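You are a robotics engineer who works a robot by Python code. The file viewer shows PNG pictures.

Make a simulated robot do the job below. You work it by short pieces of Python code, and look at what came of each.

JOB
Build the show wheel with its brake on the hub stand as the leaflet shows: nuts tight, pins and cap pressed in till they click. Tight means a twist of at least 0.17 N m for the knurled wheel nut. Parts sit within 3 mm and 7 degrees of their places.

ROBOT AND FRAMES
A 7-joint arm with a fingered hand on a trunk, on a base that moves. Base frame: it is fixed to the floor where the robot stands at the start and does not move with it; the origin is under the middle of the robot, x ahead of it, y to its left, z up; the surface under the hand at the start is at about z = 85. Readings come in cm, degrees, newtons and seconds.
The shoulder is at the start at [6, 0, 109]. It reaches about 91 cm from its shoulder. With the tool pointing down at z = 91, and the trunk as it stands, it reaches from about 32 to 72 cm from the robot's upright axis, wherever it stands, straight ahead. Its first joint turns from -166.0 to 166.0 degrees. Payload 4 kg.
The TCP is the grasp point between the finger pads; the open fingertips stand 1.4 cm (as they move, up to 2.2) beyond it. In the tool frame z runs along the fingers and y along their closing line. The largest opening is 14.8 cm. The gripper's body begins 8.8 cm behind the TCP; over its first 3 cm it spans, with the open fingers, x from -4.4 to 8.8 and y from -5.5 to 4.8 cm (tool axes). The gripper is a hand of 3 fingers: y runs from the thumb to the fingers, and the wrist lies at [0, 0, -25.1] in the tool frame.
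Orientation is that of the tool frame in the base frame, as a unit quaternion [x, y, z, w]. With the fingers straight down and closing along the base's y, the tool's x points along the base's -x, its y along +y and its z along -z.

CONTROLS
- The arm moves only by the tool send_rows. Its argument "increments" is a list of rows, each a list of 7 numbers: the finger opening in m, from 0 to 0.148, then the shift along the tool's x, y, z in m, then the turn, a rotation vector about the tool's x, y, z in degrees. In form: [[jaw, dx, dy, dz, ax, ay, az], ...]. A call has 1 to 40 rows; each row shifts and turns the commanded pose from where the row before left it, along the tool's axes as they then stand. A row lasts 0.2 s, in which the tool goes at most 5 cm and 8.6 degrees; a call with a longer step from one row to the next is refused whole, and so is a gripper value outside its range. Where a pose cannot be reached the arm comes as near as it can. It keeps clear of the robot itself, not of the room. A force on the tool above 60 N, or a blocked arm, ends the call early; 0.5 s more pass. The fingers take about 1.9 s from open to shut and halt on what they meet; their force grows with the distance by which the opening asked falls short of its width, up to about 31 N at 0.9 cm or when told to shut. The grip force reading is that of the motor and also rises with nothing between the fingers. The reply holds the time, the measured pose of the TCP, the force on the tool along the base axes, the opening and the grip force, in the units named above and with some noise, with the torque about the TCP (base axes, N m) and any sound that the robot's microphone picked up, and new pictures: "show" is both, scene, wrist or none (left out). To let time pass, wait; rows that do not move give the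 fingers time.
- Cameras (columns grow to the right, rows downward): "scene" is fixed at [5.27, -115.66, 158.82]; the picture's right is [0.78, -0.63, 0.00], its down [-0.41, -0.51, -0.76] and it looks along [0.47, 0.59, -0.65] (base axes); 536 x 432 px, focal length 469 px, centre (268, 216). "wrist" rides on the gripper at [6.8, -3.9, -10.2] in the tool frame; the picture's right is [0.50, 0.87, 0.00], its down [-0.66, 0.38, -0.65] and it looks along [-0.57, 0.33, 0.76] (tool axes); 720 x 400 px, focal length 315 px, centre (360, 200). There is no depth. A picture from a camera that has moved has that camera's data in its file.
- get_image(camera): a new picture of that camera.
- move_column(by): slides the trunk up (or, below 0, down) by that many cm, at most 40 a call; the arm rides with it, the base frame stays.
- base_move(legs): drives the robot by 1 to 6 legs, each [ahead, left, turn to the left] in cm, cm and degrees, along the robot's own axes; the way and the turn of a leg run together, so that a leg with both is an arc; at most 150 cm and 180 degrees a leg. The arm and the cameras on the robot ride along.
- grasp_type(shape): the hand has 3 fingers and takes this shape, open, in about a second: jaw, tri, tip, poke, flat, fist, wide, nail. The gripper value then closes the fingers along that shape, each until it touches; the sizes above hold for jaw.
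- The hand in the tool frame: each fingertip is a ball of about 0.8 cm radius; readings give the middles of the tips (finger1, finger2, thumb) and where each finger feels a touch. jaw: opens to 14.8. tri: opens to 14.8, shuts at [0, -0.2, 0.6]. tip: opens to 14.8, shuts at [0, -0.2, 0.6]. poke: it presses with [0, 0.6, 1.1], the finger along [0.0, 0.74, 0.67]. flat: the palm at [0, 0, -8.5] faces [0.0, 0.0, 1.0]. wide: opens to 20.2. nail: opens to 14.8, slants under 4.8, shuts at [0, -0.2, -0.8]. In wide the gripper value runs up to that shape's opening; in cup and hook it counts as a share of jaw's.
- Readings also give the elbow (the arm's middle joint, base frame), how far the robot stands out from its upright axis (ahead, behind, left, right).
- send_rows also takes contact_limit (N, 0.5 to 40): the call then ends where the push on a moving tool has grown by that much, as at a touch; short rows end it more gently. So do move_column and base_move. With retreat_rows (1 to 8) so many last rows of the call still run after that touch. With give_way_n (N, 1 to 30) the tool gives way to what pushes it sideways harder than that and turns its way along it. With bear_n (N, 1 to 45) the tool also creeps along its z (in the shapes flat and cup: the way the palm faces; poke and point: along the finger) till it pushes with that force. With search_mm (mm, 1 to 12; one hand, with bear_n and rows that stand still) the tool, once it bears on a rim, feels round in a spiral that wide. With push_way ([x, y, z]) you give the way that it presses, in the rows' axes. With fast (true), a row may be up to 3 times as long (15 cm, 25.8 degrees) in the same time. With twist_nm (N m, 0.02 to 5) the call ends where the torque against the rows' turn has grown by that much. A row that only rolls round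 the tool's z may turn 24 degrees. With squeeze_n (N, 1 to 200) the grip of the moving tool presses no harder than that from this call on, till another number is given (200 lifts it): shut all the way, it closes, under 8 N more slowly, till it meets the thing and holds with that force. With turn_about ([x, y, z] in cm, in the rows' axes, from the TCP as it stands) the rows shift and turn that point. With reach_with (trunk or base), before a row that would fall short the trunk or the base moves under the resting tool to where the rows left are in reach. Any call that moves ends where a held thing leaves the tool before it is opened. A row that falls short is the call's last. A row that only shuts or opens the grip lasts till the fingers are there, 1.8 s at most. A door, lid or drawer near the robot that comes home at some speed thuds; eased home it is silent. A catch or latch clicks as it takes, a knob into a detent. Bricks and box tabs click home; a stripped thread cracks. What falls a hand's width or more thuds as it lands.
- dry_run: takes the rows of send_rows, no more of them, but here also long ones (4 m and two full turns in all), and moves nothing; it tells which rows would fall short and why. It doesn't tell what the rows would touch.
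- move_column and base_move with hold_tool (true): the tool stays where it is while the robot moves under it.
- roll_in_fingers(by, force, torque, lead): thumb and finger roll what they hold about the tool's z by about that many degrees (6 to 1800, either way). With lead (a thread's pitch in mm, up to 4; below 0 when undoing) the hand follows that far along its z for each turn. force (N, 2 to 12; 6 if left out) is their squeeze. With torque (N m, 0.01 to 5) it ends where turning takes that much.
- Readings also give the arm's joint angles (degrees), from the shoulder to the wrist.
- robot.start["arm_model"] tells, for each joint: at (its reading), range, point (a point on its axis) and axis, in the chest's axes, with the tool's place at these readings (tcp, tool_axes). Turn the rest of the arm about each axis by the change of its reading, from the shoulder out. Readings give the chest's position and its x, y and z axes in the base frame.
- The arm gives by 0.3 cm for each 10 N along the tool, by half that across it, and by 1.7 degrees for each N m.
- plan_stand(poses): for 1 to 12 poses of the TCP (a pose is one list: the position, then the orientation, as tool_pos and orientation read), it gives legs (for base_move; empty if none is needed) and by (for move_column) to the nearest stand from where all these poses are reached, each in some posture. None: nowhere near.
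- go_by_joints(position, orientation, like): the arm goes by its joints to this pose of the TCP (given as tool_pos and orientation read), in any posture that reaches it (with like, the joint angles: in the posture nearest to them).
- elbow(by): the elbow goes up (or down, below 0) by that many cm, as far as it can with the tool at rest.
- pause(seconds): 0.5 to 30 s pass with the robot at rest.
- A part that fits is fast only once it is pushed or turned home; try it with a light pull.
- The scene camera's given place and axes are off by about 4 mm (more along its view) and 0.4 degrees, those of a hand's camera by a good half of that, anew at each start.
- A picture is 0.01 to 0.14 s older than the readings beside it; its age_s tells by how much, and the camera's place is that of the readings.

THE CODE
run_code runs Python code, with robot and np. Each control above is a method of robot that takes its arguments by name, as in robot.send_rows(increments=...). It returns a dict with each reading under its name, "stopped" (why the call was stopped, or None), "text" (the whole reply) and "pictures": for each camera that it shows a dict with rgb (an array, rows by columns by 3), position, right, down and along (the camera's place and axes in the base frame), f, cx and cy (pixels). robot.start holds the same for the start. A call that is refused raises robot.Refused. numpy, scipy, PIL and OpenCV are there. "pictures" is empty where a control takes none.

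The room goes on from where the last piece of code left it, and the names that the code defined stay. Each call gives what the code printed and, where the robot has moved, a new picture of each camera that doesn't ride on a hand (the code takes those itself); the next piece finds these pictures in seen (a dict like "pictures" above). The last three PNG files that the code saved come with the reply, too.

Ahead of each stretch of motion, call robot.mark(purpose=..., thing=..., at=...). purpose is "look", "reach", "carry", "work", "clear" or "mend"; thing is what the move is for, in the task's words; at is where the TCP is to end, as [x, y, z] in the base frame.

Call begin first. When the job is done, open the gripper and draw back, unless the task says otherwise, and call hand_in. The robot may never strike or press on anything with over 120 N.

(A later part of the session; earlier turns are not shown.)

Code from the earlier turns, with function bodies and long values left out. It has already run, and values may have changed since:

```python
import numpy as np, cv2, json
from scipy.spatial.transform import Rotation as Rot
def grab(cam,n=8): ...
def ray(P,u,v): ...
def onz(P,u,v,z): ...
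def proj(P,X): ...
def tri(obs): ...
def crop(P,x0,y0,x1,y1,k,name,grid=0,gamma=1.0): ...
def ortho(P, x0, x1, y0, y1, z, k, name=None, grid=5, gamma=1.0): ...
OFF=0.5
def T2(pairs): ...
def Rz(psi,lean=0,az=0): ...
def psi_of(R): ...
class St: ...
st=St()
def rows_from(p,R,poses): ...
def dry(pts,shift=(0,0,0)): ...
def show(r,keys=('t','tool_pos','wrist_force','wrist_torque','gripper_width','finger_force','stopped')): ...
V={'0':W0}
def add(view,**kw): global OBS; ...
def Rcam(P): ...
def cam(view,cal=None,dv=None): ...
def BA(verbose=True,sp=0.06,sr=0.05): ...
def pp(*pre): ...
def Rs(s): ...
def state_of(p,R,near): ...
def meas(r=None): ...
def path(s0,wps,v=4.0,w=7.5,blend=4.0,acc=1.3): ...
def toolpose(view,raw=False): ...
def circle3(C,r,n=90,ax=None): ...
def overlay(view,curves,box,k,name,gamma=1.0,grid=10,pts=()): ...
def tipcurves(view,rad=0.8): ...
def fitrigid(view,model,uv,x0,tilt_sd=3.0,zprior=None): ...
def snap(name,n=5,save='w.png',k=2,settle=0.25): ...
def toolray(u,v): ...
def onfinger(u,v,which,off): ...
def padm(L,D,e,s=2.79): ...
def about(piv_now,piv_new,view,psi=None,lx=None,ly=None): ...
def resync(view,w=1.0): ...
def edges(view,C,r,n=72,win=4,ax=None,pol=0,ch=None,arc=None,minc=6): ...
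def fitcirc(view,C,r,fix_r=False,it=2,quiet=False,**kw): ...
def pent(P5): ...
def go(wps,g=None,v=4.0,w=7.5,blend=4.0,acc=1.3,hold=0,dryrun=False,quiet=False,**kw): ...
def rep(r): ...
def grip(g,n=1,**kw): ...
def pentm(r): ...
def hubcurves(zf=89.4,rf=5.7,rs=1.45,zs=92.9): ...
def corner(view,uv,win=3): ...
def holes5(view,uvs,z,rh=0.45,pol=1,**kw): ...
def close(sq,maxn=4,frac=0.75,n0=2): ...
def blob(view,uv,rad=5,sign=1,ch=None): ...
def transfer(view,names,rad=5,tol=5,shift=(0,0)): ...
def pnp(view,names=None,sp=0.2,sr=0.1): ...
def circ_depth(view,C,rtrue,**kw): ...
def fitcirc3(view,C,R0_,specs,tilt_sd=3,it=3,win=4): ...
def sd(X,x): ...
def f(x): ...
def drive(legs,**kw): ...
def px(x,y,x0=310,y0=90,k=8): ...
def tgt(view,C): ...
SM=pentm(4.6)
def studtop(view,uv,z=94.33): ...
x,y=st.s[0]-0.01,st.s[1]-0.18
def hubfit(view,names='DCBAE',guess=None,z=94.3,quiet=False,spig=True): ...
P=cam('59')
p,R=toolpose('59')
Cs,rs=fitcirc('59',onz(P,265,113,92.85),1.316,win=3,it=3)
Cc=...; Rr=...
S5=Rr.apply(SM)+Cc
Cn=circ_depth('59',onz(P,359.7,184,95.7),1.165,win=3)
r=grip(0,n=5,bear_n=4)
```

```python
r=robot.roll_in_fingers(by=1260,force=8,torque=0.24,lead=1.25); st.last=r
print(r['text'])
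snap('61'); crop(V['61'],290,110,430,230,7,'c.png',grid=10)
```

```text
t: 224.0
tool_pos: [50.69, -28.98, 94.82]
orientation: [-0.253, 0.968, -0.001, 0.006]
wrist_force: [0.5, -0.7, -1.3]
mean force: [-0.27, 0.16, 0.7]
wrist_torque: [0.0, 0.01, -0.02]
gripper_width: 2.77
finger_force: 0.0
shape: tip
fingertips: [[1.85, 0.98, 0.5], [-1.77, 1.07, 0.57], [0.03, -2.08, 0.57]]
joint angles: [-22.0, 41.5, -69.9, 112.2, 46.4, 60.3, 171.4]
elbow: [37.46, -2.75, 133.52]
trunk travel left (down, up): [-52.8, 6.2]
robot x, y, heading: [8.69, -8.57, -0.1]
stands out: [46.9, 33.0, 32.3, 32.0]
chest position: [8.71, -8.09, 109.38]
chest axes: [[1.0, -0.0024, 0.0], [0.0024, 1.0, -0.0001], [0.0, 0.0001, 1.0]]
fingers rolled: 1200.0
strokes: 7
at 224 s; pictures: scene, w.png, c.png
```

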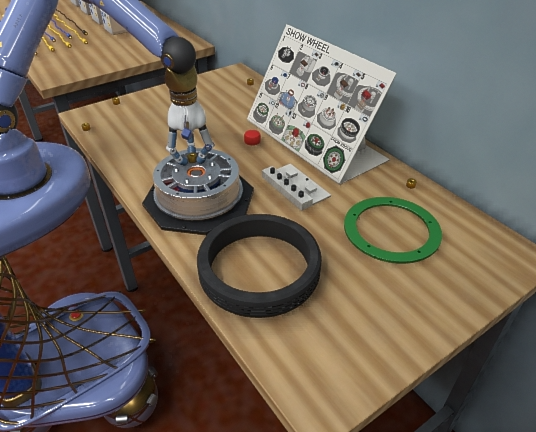

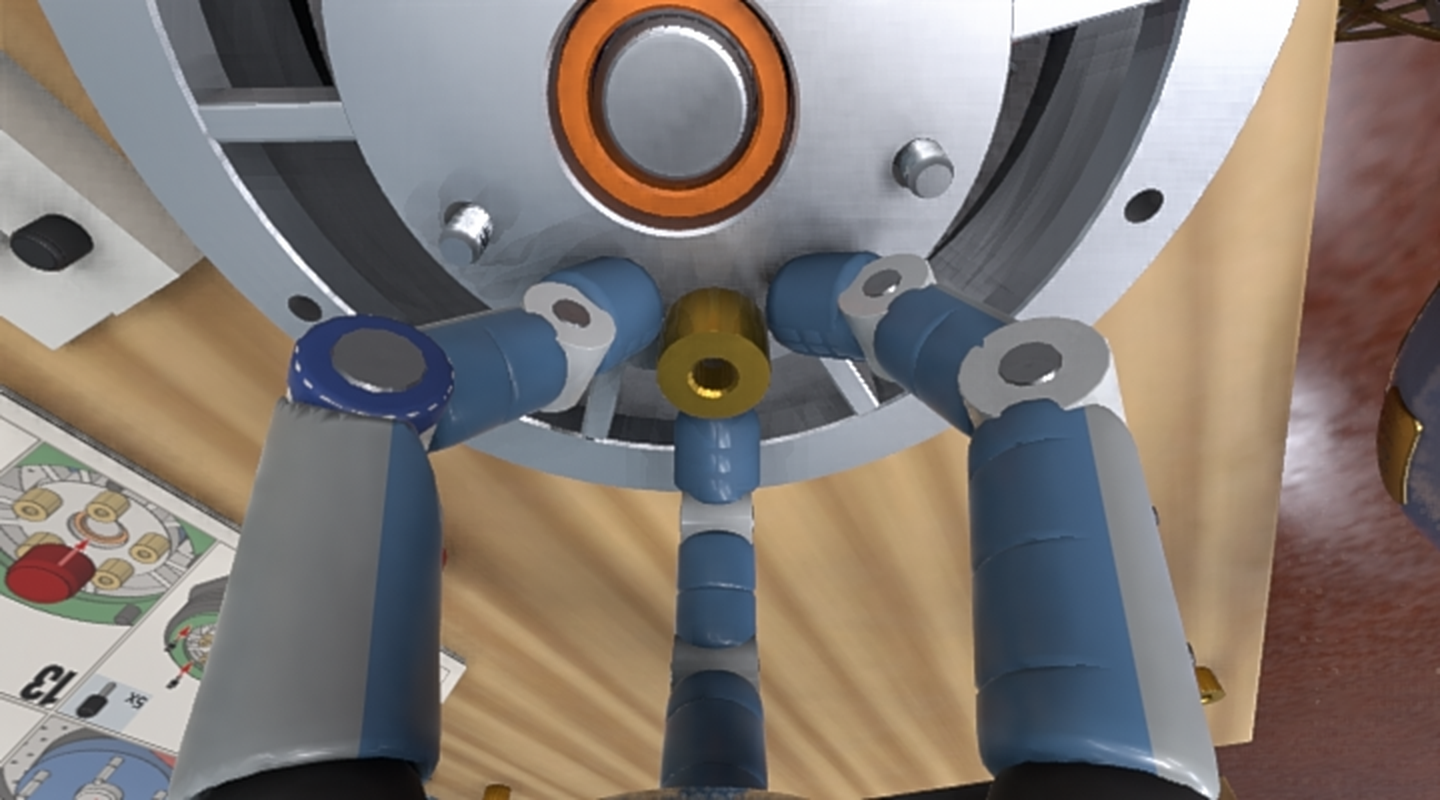

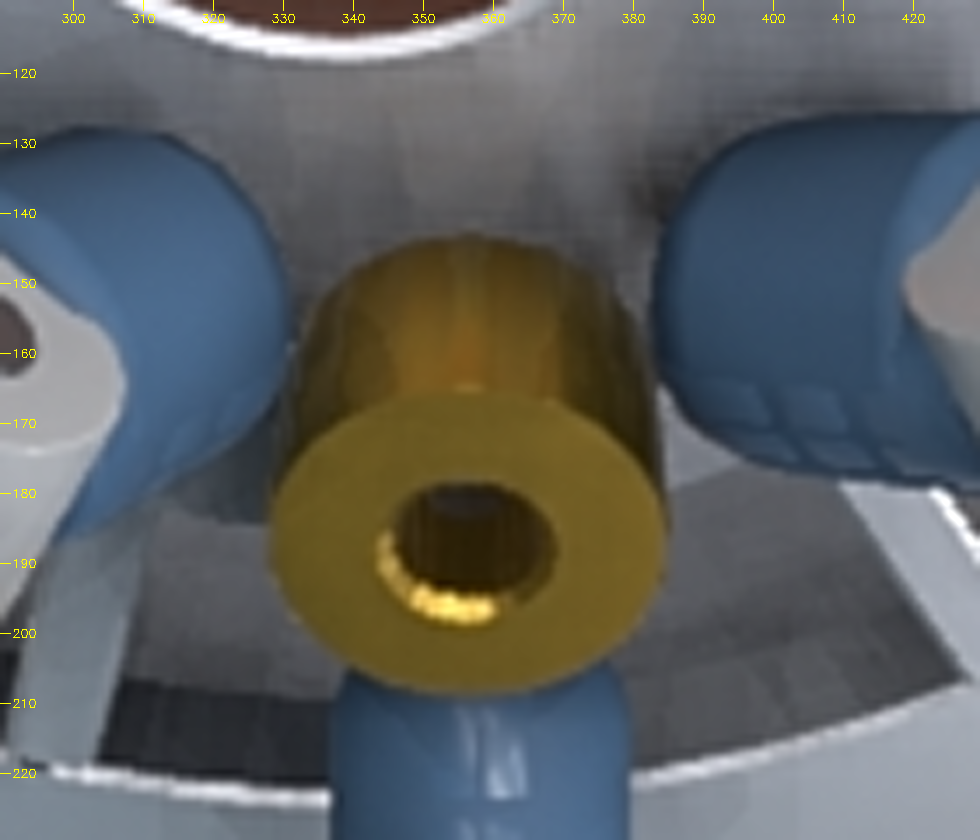

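```python
print({k:v for k,v in r.items() if k not in('pictures','text')})
P=cam('61'); p,R=toolpose('61'); print(p,psi_of(R))
Cs,rs=fitcirc('61',onz(P,337.5,49,92.85),1.316,win=3,it=3)
a=studtop('61',(230.5,125.5)); b=studtop('61',(467,89)); print(a,b)
Cc,Rr=fitrigid('61',[SM[0],SM[2],[0,0,-1.48]],[a[0],b[0],proj(P,Cs)-OFF],[49,-33.4,94.33,-3.6],tilt_sd=0.3)
S5=Rr.apply(SM)+Cc; print(S5)
Cn=circ_depth('61',onz(P,357,187.5,95),1.165,win=3); print(Cn,S5[1]-Cn,R.inv().apply(Cn-p),p)
# height from lying on the stud axis
def on_axis(view,uv,S):
    P=cam(view); d=ray(P,*uv); t=((S[:2]-P['position'][:2])@d[:2])/(d[:2]@d[:2]); return P['position']+t*d
X=on_axis('61',proj(P,Cn),S5[1]); print(X, fitcirc('61',X,1.165,win=3))
for nm,(ra,kw) in dict(disk=(5.78,{}),bore=(2.3,{}),barrel=(10.12,dict(arc=[(0,150)]))).items():
    print(nm,fitcirc('61',np.r_[Cc[:2],Cc[2]-1.0],ra,win=4,it=3,**kw))
crop(V['61'],200,0,500,160,5,'c.png',grid=10)
```

```text
{'stopped': None, 't': 224.0, 'tool_pos': [50.69, -28.98, 94.82], 'orientation': [-0.253, 0.968, -0.001, 0.006], 'wrist_force': [0.5, -0.7, -1.3], 'mean force': [-0.27, 0.16, 0.7], 'wrist_torque': [0.0, 0.01, -0.02], 'gripper_width': 2.77, 'finger_force': 0.0, 'shape': 'tip', 'fingertips': [[1.85, 0.98, 0.5], [-1.77, 1.07, 0.57], [0.03, -2.08, 0.57]], 'joint angles': [-22.0, 41.5, -69.9, 112.2, 46.4, 60.3, 171.4], 'elbow': [37.46, -2.75, 133.52], 'trunk travel left (down, up)': [-52.8, 6.2], 'robot x, y, heading': [8.69, -8.57, -0.1], 'stands out': [46.9, 33.0, 32.3, 32.0], 'chest position': [8.71, -8.09, 109.38], 'chest axes': [[1.0, -0.0024, 0.0], [0.0024, 1.0, -0.0001], [0.0, 0.0001, 1.0]], 'fingers rolled': 1200.0, 'strokes': 7}
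[ 50.594 -29.239  94.886] 29.14054002871478
circ [ 48.879 -33.438  92.85 ] r 1.294 n 72 mad 0.011
(array([227.692, 125.84 ]), np.float64(0.30068168878412865)) (array([466.457,  90.442]), np.float64(0.30199047076407853))
fit [ 48.909 -33.432  94.374  -3.796  -0.232  -0.115] res px [ 0.2 -0.7  0.6 -0.2 -0.8  0.9] sd [0.013 0.013 0.027 0.18  0.289 0.285]
[[ 53.499 -33.736  94.384]
 [ 50.617 -29.161  94.36 ]
 [ 45.375 -30.488  94.355]
 [ 45.017 -35.883  94.376]
 [ 50.038 -37.891  94.394]]
[ 50.63  -29.146  95.04 ] [-0.012 -0.015 -0.68 ] [-0.079  0.063 -0.153] [ 50.594 -29.239  94.886]
circ [ 50.62  -29.162  95.063] r 1.162 n 63 mad 0.009
[ 50.62  -29.162  95.063] (array([ 50.62 , -29.162,  95.063]), np.float64(1.162245610781452))
circ [ 48.944 -33.454  93.374] r 5.769 n 32 mad 0.008
disk (array([ 48.944, -33.454,  93.374]), np.float64(5.768757850081643))
circ [ 48.926 -33.469  93.374] r 2.175 n 54 mad 0.003
bore (array([ 48.926, -33.469,  93.374]), np.float64(2.174929224941105))
circ [ 48.955 -33.441  93.374] r 10.142 n 23 mad 0.004
barrel (array([ 48.955, -33.441,  93.374]), np.float64(10.141524495453146))
at 224 s; pictures: c.png
```

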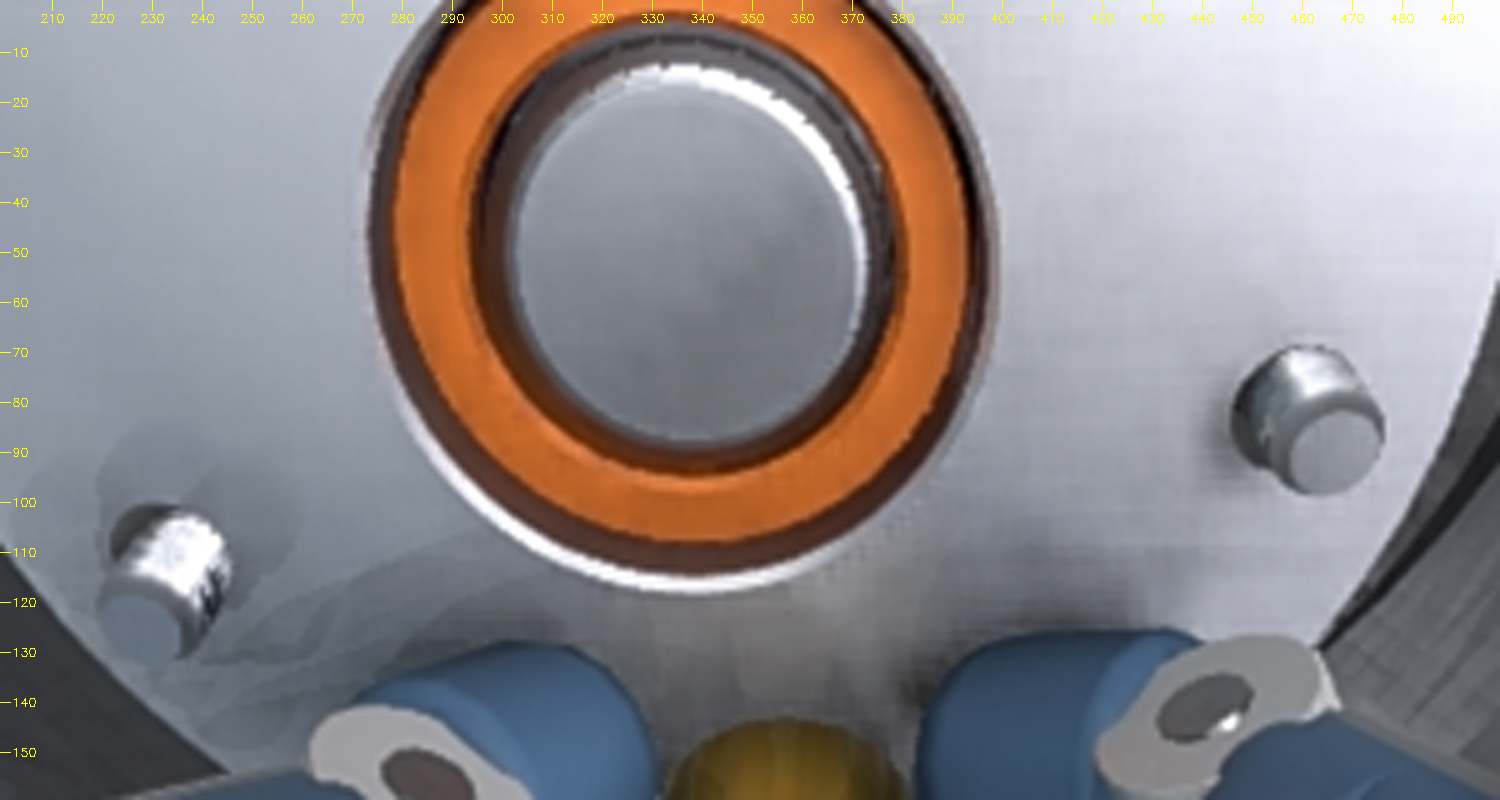

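```python
st.s=np.array([50.69,-28.98,94.82,29.3-360,0,0]); st.g=2.8
def spin(deg,g=None,dz=0,step=24,ramp=True,dxy=(0,0),quiet=False,**kw):
    """roll about the tool's z; deg>0 = clockwise from above; dz>0 = down (cm)"""
    g=st.g if g is None else g
    n=1
    while True:
        sp=np.minimum(step,(step/2 if ramp else step)*np.minimum(np.arange(1,n+1),np.arange(n,0,-1)))
        if sp.sum()>=abs(deg)-1e-9: break
        n+=1
    a=sp*deg/sp.sum(); rows=[]; psi=st.s[3]
    for x in a:
        d=Rz(psi).inv().apply([dxy[0]*x/deg,dxy[1]*x/deg,0]); 
        rows.append([g/100,-d[0]/100,d[1]/100,dz*x/deg/100,0,0,float(x)]); psi-=x
    q0=psi_of(Rot.from_quat(st.last['orientation'])); j0=st.last['joint angles'][6]
    r=robot.send_rows(increments=rows,**kw); st.last=r; st.g=g
    done=deg
    if r['stopped']:
        dj=r['joint angles'][6]-j0; d=q0-psi_of(Rot.from_quat(r['orientation'])); done=d+360*round((dj-d)/360)
    st.s[3]-=done; st.s[2]-=dz*done/deg; st.s[:2]+=np.array(dxy)*done/deg
    if not quiet: print('t',r['t'],'turned %.0f'%done,'pos',r['tool_pos'],'F',r['wrist_force'],'T',r['wrist_torque'],'w',r['gripper_width'],'gf',r['finger_force'],'q',r['joint angles'],r['stopped'] or '',[l for l in r['text'].split('\n') if 'sound' in l or 'hear' in l])
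    r['done']=done; return r
robot.mark(purpose='work',thing='wheel nut 1',at=[50.69,-28.98,95.0])
spin(-330,g=2.8,dz=-0.25)
r=grip(0,n=1,squeeze_n=12)
if r['finger_force']<6: r=grip(0,n=2)
r=spin(325,dz=0.09,twist_nm=0.1)
print(r['text'])
snap('62')
```

```text
t 227.5 turned -330 pos [50.65, -28.99, 95.34] F [0.9, 0.0, -0.5] T [0.02, -0.01, 0.01] w 2.93 gf 0.1 q [31.9, 20.7, 1.8, 111.7, -0.1, 47.3, -119.6]  []
t 228.7 cmd [ 50.69 -28.98  95.07  -0.7    0.     0.  ] err [ 0.04 -0.05  0.06 -0.1   0.46  0.34] F [0.17, 0.27, 0.33] T [0.0, 0.01, 0.02] w 2.16 gf 8.3 q [31.9, 20.8, 1.7, 111.9, -0.1, 47.1, -119.5] chest [8.57, -8.04, 109.36]
    {'touch': [[1.04, 0.74, 0.49], [-0.98, 0.64, 0.52], [-0.16, -1.06, 0.42]]}
   tips [[1.48, 0.78, 0.49], [-1.47, 0.92, 0.62], [0.08, -1.61, 0.54]] r [1.67 1.73 1.61]
t 232.1 turned 325 pos [50.68, -28.97, 95.07] F [-0.7, 1.1, 2.8] T [0.02, 0.07, 0.07] w 1.97 gf 12.1 q [-22.0, 41.0, -69.7, 112.0, 45.7, 60.5, 167.1]  []
t: 232.1
tool_pos: [50.68, -28.97, 95.07]
orientation: [-0.294, 0.956, 0.0, 0.006]
wrist_force: [-0.7, 1.1, 2.8]
wrist_torque: [0.02, 0.07, 0.07]
gripper_width: 1.97
finger_force: 12.1
shape: tip
fingertips: [[1.28, 0.59, 0.4], [-1.03, 0.8, 0.41], [-0.04, -1.41, 0.45]]
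touch: [[1.21, 0.31, 0.91], [-0.87, 0.55, 1.02], [0.0, -1.25, 0.43]]
joint angles: [-22.0, 41.0, -69.7, 112.0, 45.7, 60.5, 167.1]
elbow: [37.03, -2.49, 134.13]
joints allow a turn about the tool's z of: [20.0, -360.0]
trunk travel left (down, up): [-52.8, 6.2]
robot x, y, heading: [8.69, -8.56, -0.1]
stands out: [47.0, 33.0, 32.3, 32.0]
chest position: [8.54, -8.01, 109.38]
chest axes: [[1.0, -0.0023, 0.0002], [0.0023, 1.0, -0.0003], [-0.0002, 0.0003, 1.0]]
at 232 s; pictures: scene, w.png
```

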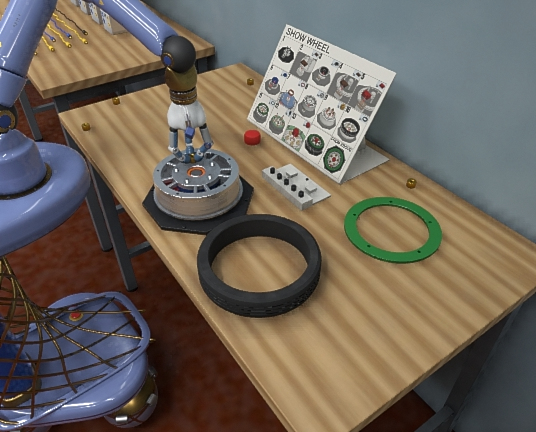

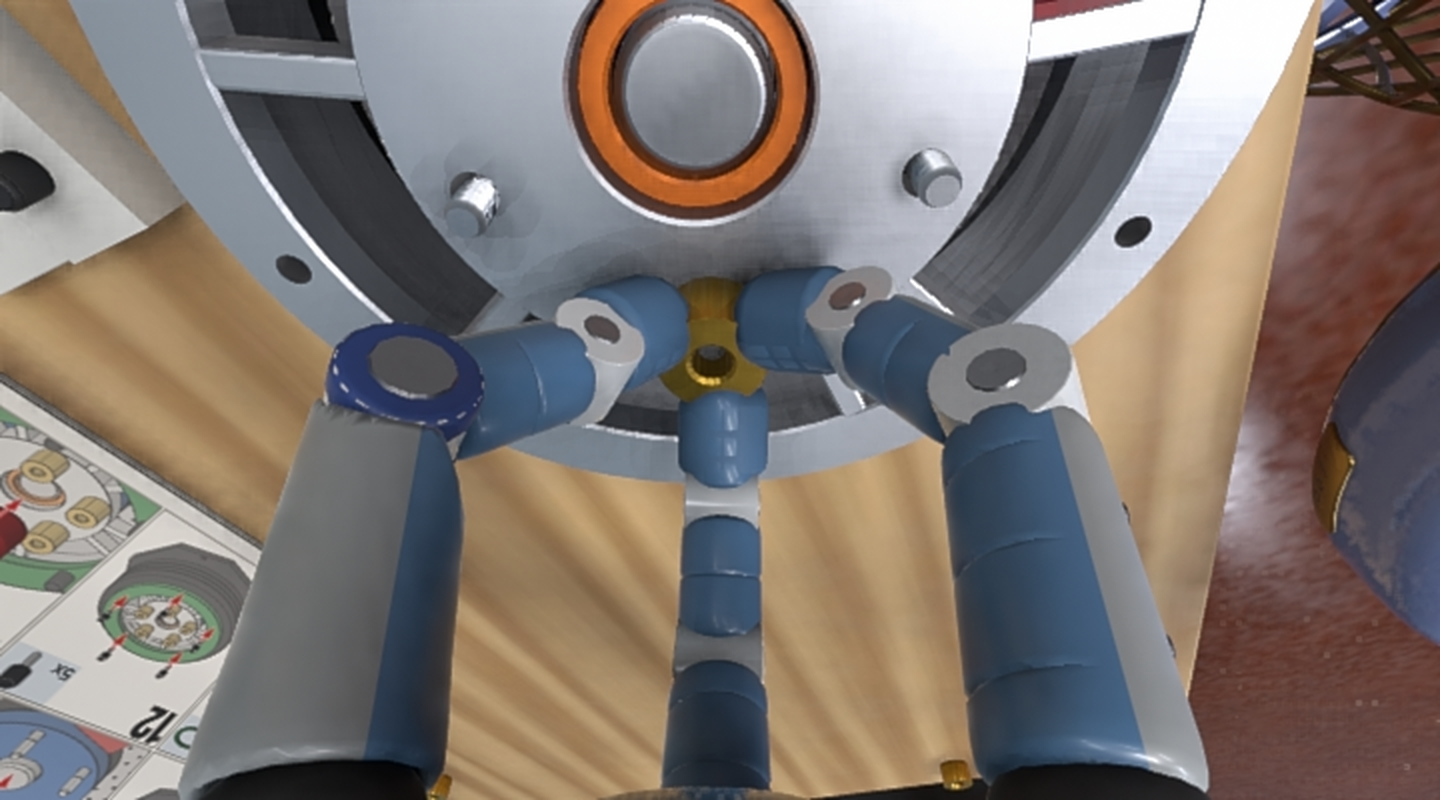

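```python
crop(V['62'],290,110,430,230,7,'c.png',grid=10)
P=cam('62'); p,R=toolpose('62'); print(p,psi_of(R))
Cs,rs=fitcirc('62',onz(P,347.5,46,92.85),1.316,win=3,it=3)
a=studtop('62',(232,110)); b=studtop('62',(470,94.5)); print(a,b)
Cc,Rr=fitrigid('62',[SM[0],SM[2],[0,0,-1.48]],[a[0],b[0],proj(P,Cs)-OFF],[49,-33.4,94.33,-3.6],tilt_sd=0.3)
S5=Rr.apply(SM)+Cc; print(S5)
X=on_axis('62',(356.5,182.5),S5[1]); print(X,R.inv().apply(X-p))
g=robot.get_image(camera='wrist'); print([k for k in g])
```

```text
[ 50.586 -29.042  94.963] 34.14339510504878
circ [ 48.85  -33.361  92.85 ] r 1.282 n 72 mad 0.012
(array([230.586, 111.347]), np.float64(0.29760932593948075)) (array([471.022,  95.434]), np.float64(0.2986184530168378))
fit [ 48.899 -33.326  94.258  -3.792  -0.257  -0.109] res px [ 0.2 -0.7  0.6 -0.1 -0.8  0.8] sd [0.014 0.012 0.027 0.18  0.288 0.288]
[[ 53.488 -33.631  94.268]
 [ 50.606 -29.055  94.242]
 [ 45.364 -30.382  94.238]
 [ 45.006 -35.778  94.262]
 [ 50.028 -37.786  94.28 ]]
[ 50.589 -29.046  94.838] [ 0.001 -0.005  0.125]
['stopped', 'text', 'taken', 'pictures']
at 232 s; pictures: c.png
```

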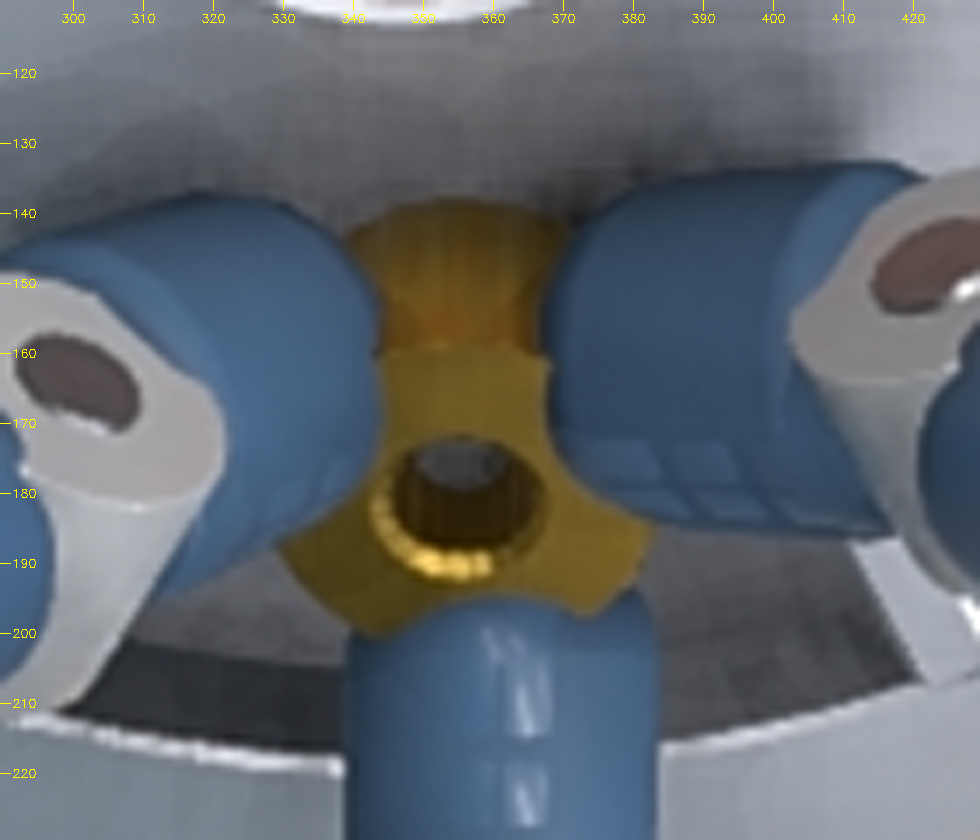

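```python
grip(2.9,n=1)
spin(-240,g=2.9,dz=0.1)
r=grip(0,n=2,squeeze_n=20)
snap('63',save=None)
r=spin(200,dz=0.02,step=8,twist_nm=0.21)
print(r['text'])
snap('64'); crop(V['64'],290,110,430,230,7,'c.png',grid=10)
```

```text
t 233.4 cmd [  50.69  -28.98   94.98 -325.7     0.      0.  ] err [ 0.01 -0.09 -0.02  0.14  0.51  0.28] F [-0.26, 0.45, 1.09] T [0.0, 0.01, 0.04] w 2.89 gf 0.1 q [-21.8, 41.0, -69.5, 112.1, 45.7, 60.3, 166.8] chest [8.56, -8.04, 109.38]
   tips [[1.85, 0.99, 0.48], [-1.75, 1.1, 0.52], [0.04, -2.17, 0.49]] r [2.1  2.07 2.17]
t 236.0 turned -240 pos [50.7, -29.1, 94.93] F [0.1, 0.0, -0.1] T [-0.01, 0.0, -0.01] w 3.03 gf 0.1 q [16.5, 21.8, -16.3, 111.8, 8.6, 47.5, -42.2]  []
t 237.1 cmd [ 50.69 -28.98  94.88 -85.7    0.     0.  ] err [-0.05  0.03 -0.04 -0.09  0.07  0.25] F [0.44, 0.14, 0.18] T [0.0, 0.03, -0.01] w 2.13 gf 14.1 q [16.4, 21.9, -16.4, 111.8, 8.7, 47.5, -41.9] chest [8.57, -8.05, 109.31]
    {'touch': [[1.02, 0.58, 0.51], [-0.99, 0.46, 0.42], [-0.07, -1.23, 0.46]]}
   tips [[1.42, 0.79, 0.5], [-1.52, 0.81, 0.51], [-0.06, -1.65, 0.51]] r [1.62 1.72 1.65]
t 239.5 turned 54 pos [50.66, -29.23, 94.8] F [0.0, -0.2, 0.3] T [0.03, 0.0, 0.23] w 2.03 gf 20.1 q [7.9, 23.5, -27.2, 111.6, 14.8, 48.3, 6.9] stopped in row 8: the torque grew by the amount asked; the commanded pose is now the measured one []
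t: 239.5
tool_pos: [50.66, -29.23, 94.8]
orientation: [0.94, 0.341, 0.004, -0.004]
wrist_force: [0.0, -0.2, 0.3]
wrist_torque: [0.03, 0.0, 0.23]
gripper_width: 2.03
finger_force: 20.1
shape: tip
fingertips: [[1.49, 0.52, 0.57], [-1.08, 0.97, 0.54], [-0.06, -1.65, 0.51]]
touch: [[1.11, 0.27, 0.48], [-0.79, 0.54, 0.44], [0.16, -1.3, 0.45]]
joint angles: [7.9, 23.5, -27.2, 111.6, 14.8, 48.3, 6.9]
elbow: [30.93, -11.92, 138.98]
joints allow a turn about the tool's z of: [200.0, -240.0]
trunk travel left (down, up): [-52.8, 6.2]
robot x, y, heading: [8.69, -8.56, -0.1]
stands out: [48.1, 33.0, 32.3, 32.0]
chest position: [8.56, -8.05, 109.32]
chest axes: [[1.0, -0.0023, 0.0], [0.0023, 1.0, 0.0], [0.0, 0.0, 1.0]]
stopped in row 8: the torque grew by the amount asked; the commanded pose is now the measured one
at 239 s; pictures: scene, w.png, c.png
```

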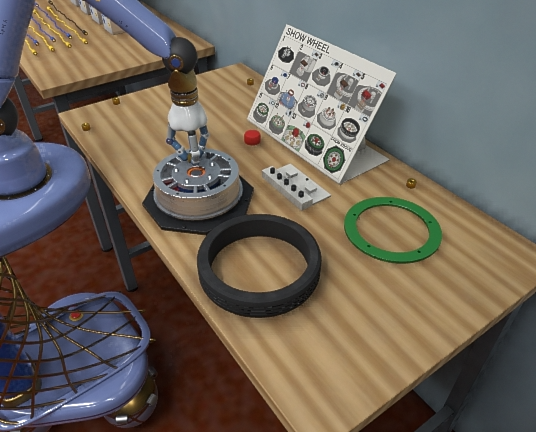

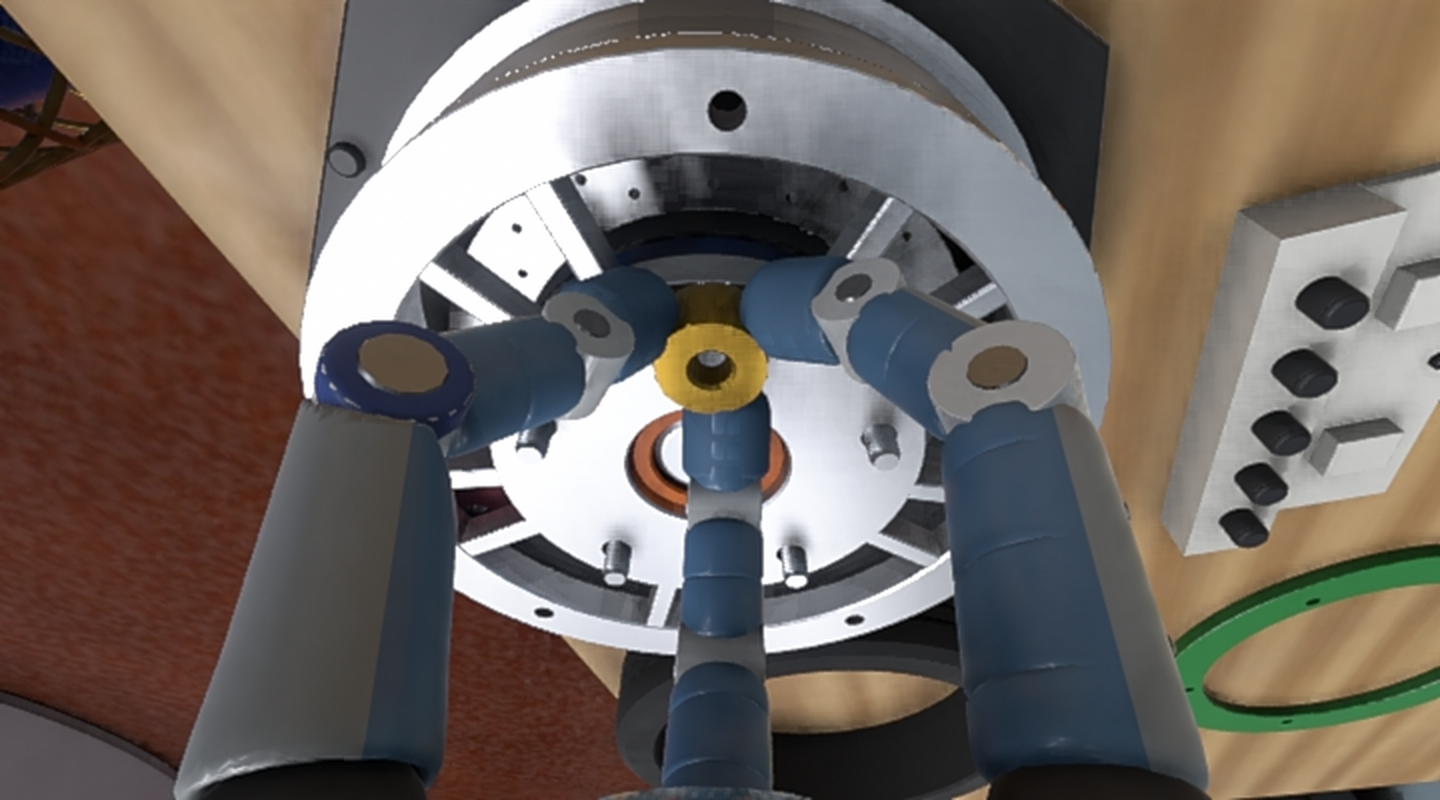

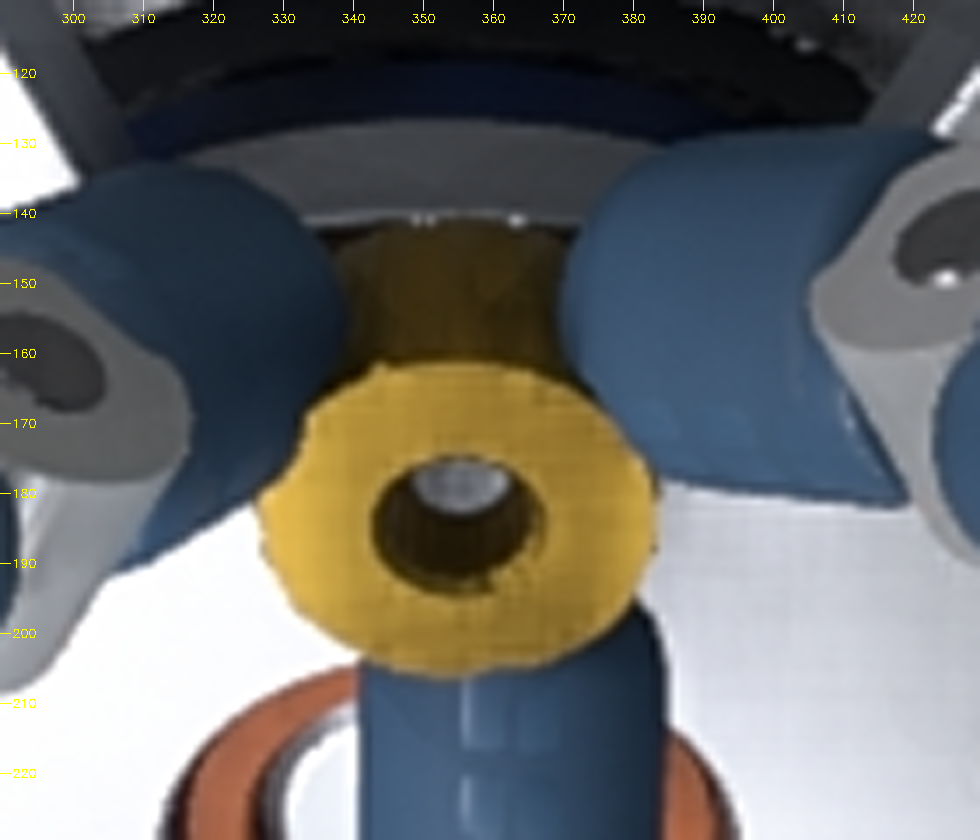

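```python
P=cam('60'); p,R=toolpose('60')
Cs,rs=fitcirc('60',onz(P,262,116.5,92.85),1.3,win=3,it=3)
Cc,Rr=fitrigid('60',[SM[2],SM[3],[0,0,-1.48]],[studtop('60',(319,42.5))[0],studtop('60',(152,32))[0],proj(P,Cs)-OFF],[49,-33.4,94.33,-3.6],tilt_sd=0.3)
S5=Rr.apply(SM)+Cc; Cn=circ_depth('60',onz(P,359.4,185,95.4),1.165,win=3); print(S5[1],Cn,on_axis('60',proj(P,Cn),S5[1]),R.inv().apply(Cn-p))
for v,uv in (('61',(606,343)),('62',(477,387)),('62',(220,393)),('61',(248,399))):
    print(v,onz(cam(v),uv[0],uv[1],86.0))
V['S9']=grab('scene',6); PS=cam('S9')
for uv in ((86,127.5),(116.3,101.5),(250,82),(411,183.5)): print(onz(PS,uv[0],uv[1],86.0))
crop(V['S9'],60,60,280,150,6,'c.png',grid=10)
```

```text
circ [ 49.107 -33.54   92.85 ] r 1.304 n 72 mad 0.009
fit [ 49.179 -33.595  94.199  -3.502   0.083   0.079] res px [ 0.1 -0.1  0.1  0.1 -0.2  0.1] sd [0.012 0.017 0.036 0.163 0.267 0.238]
[ 50.865 -29.315  94.203] [ 50.875 -29.31   95.271] [ 50.865 -29.31   95.285] [-0.101  0.191  0.093]
61 [39.659 16.593 86.   ]
62 [54.718 25.715 86.   ]
62 [96.708  9.596 86.   ]
61 [97.705  9.935 86.   ]
[40.205 16.302 86.   ]
[54.651 26.176 86.   ]
[97.848 10.176 86.   ]
[ 94.231 -63.327  86.   ]
at 239 s; pictures: c.png
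```

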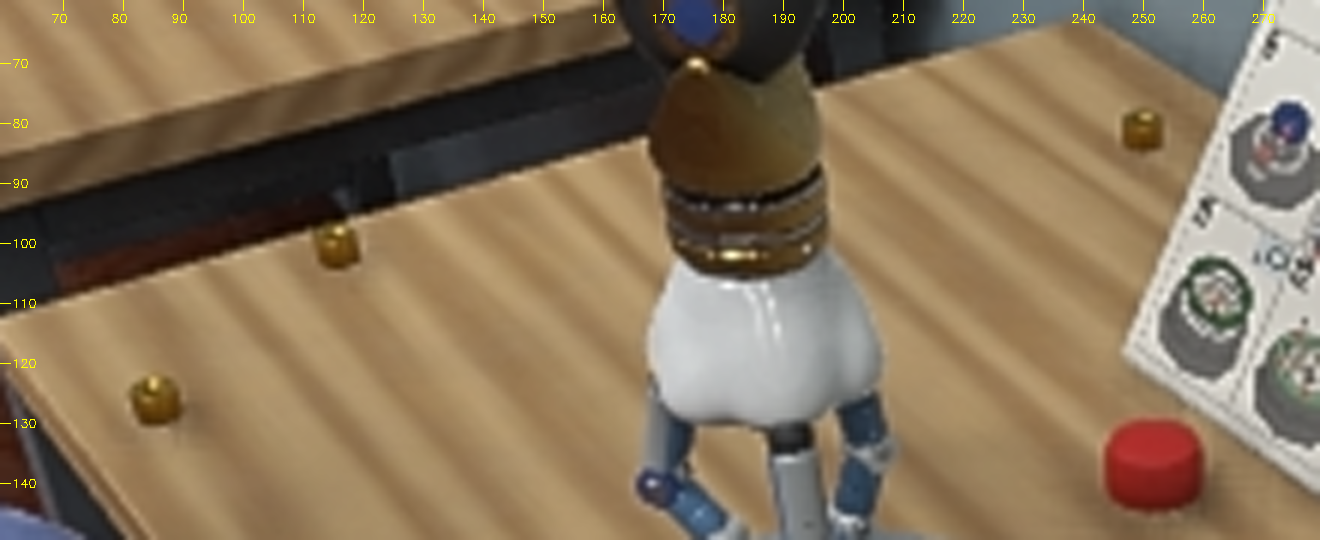

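```python
st.s[:3]=[50.66,-29.2,94.85]; print(st.s)
robot.mark(purpose='clear',thing='wheel nut 1',at=[50.66,-29.2,98.5])
grip(3.4,n=1)
robot.mark(purpose='reach',thing='wheel nut 2',at=[40.1,16.3,86.85])
go([[None,None,99],[44,-2,99,-75],[40.1,16.3,94,-30],[None,None,90.5]],g=3.6,v=4.5,w=8,blend=[2.5,8,2.5])
snap('65'); crop(V['65'],310,90,410,190,8,'c.png',grid=10)
```

```text
[  50.66   -29.2     94.85  -140.033    0.       0.   ]
t 241.0 cmd [  50.66  -29.2    94.85 -140.03    0.      0.  ] err [-0.02 -0.05 -0.01 -0.45  0.25  0.33] F [-0.02, -0.39, 0.66] T [-0.05, 0.01, -0.02] w 3.4 gf 0.0 q [7.7, 23.4, -27.3, 111.6, 14.7, 48.3, 7.3] chest [8.55, -8.04, 109.31]
   tips [[2.22, 1.23, 0.55], [-2.07, 1.31, 0.6], [-0.02, -2.5, 0.61]] r [2.54 2.45 2.5 ]
t 245.0 cmd [ 40.1  16.3  90.5 -30.    0.    0. ] err [ 0.34 -0.06  0.22 -0.38  0.01  0.47] F [-1.1, 1.0, -0.2] T [0.02, 0.0, -0.01] w 3.63 gf 0.1 q [-34.3, 18.2, 10.1, 127.0, -5.1, 34.8, -11.6] chest [8.56, -8.04, 109.31]
at 245 s; pictures: scene, w.png, c.png
```

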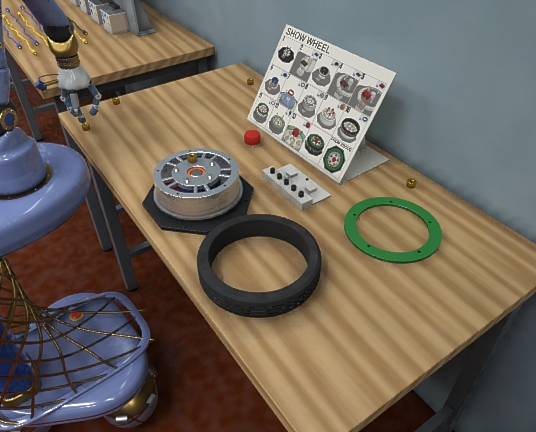

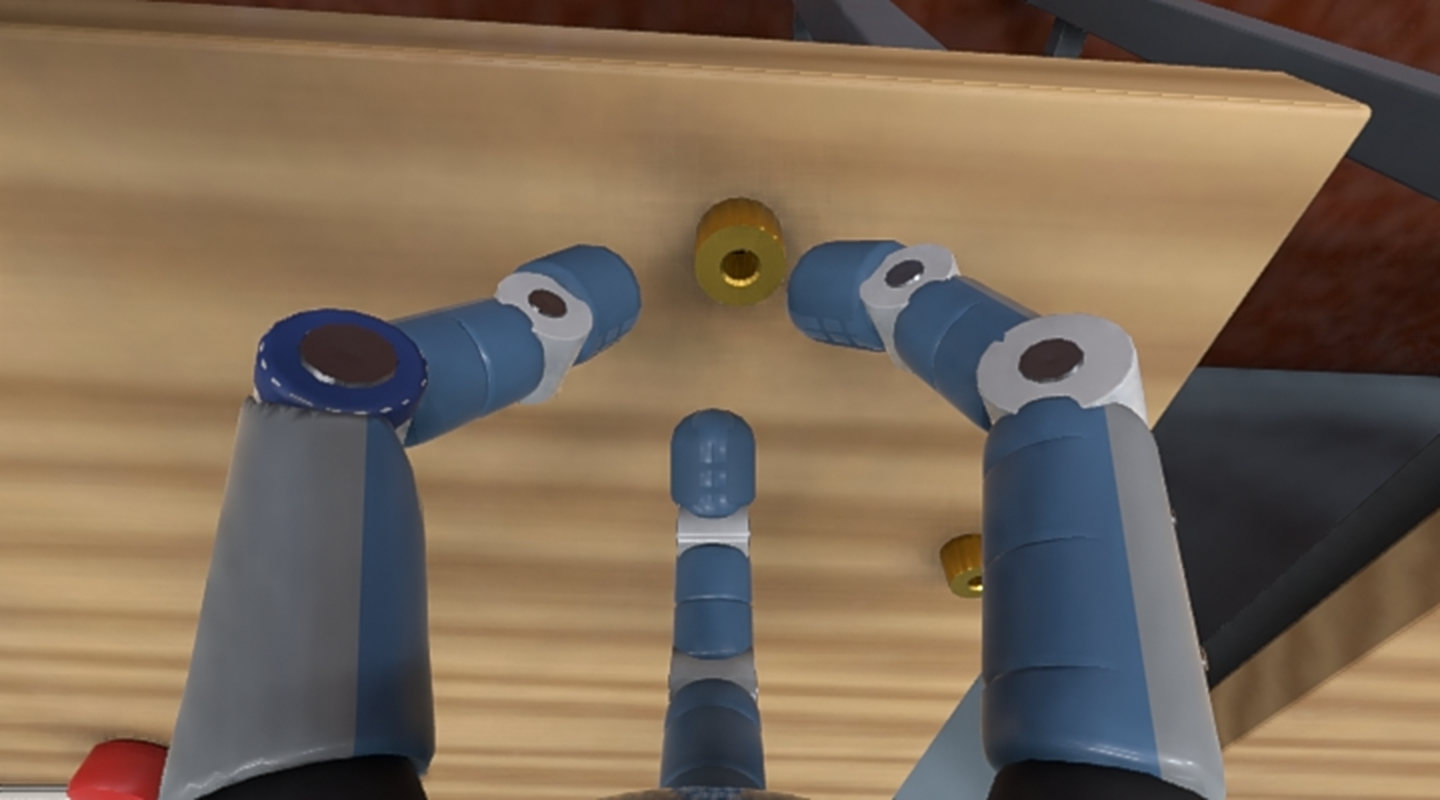

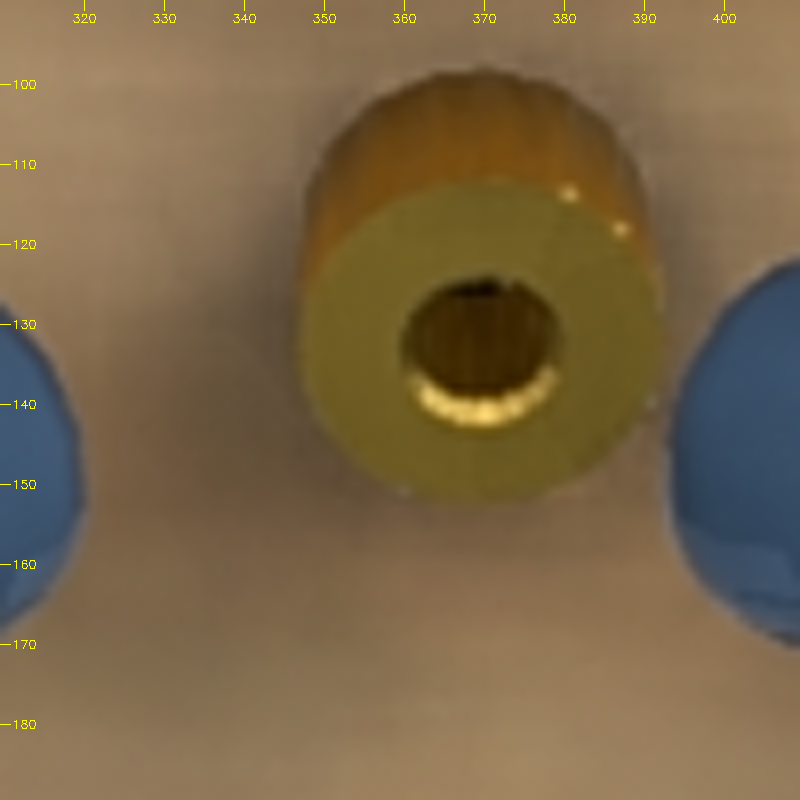

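```python
def nutfind(view,uv,z=86.6):
    P=cam(view); C=circ_depth(view,onz(P,uv[0],uv[1],z),1.165,win=3,ch=[-1,1,0],minc=1.5); C2=circ_depth(view,onz(P,uv[0],uv[1],z),1.165,win=3,minc=2)
    print('nut',C,C2,'on plane',onz(P,*proj(P,C),z)); return (C+C2)/2
C=nutfind('65',(370,132.5)); print('ref 55',nutfind('55',(359.3,133.8)))
T=tgt('65',C); print(T, toolpose('65')[0])
overlay('65',[circle3(C,1.165),circle3(C-[0,0,1.6],1.165)],(320,85,420,185),8,'c.png')
```

```text
nut [40.366 16.753 86.603] [40.39  16.774 86.522] on plane [40.368 16.753 86.6  ]
nut [ 51.791 -12.083  86.398] [ 51.787 -12.078  86.393] on plane [ 51.678 -12.078  86.6  ]
ref 55 [ 51.789 -12.08   86.395]
[39.914 16.882 86.376] [40.391 16.085 90.685]
at 245 s; pictures: c.png
```

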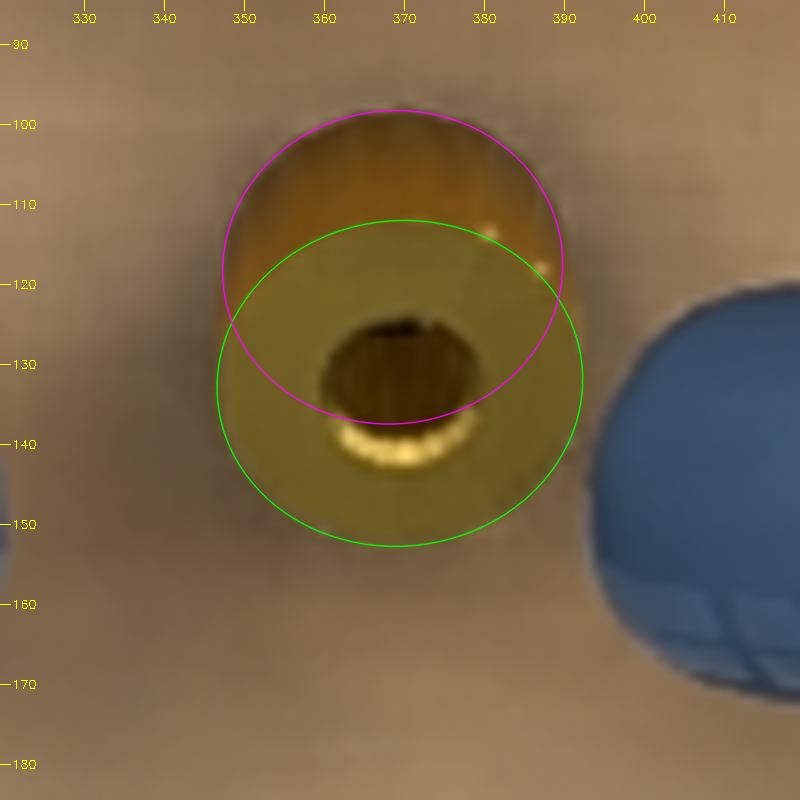

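```python
def nut_in_hand(view,uv=(359,185)):
    P=cam(view); p,R=toolpose(view); C=circ_depth(view,onz(P,uv[0],uv[1],p[2]-0.1),1.165,win=3); print('nut in tool',R.inv().apply(C-p)); return C
go([[T[0]-0.05,T[1],88.3],[T[0]-0.05,T[1],86.55]],v=2.0,acc=1.0,blend=0.8)
r=close(12,frac=0.6)
snap('66'); nut_in_hand('66')
S_=Rz(-3.7).apply(SM)+[49.05,-33.5,94.3]
go([[None,None,99],[43,-10,99.5,30],[S_[3,0],S_[3,1],98.6,70]],v=4.5,w=8,blend=[6,8],dryrun=True)
```

```text
t 246.0 cmd [ 39.86  16.88  86.55 -30.     0.     0.  ] err [ 0.35  0.03  0.14 -0.38  0.01  0.47] F [0.1, -0.1, 1.2] T [0.01, 0.0, 0.01] w 3.63 gf 0.0 q [-36.3, 24.4, 9.0, 127.7, -7.3, 28.0, -8.8] chest [8.57, -8.02, 109.31]
t 247.7 cmd [ 39.86  16.88  86.55 -30.     0.     0.  ] err [ 0.34  0.01  0.16 -0.49  0.04  0.58] F [0.08, -0.02, 0.09] T [-0.01, -0.03, -0.03] w 1.91 gf 12.3 q [-36.3, 24.3, 9.0, 127.8, -7.2, 28.0, -8.8] chest [8.56, -8.03, 109.31]
    {'touch': [[1.12, 0.57, 0.52], [-1.05, 0.75, 0.6], [0.09, -1.03, 0.54]]}
   tips [[1.47, 0.79, 0.56], [-1.46, 0.79, 0.46], [0.04, -1.52, 0.61]] r [1.67 1.66 1.52]
nut in tool [-0.043  0.232  0.024]
19 every row is in reach
fingertips at the last pose, as now bent (base frame): [[51.3, -37.6, 97.9], [52.3, -34.7, 98.1], [54.0, -37.0, 98.0]]
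at 248 s; pictures: scene, w.png
```

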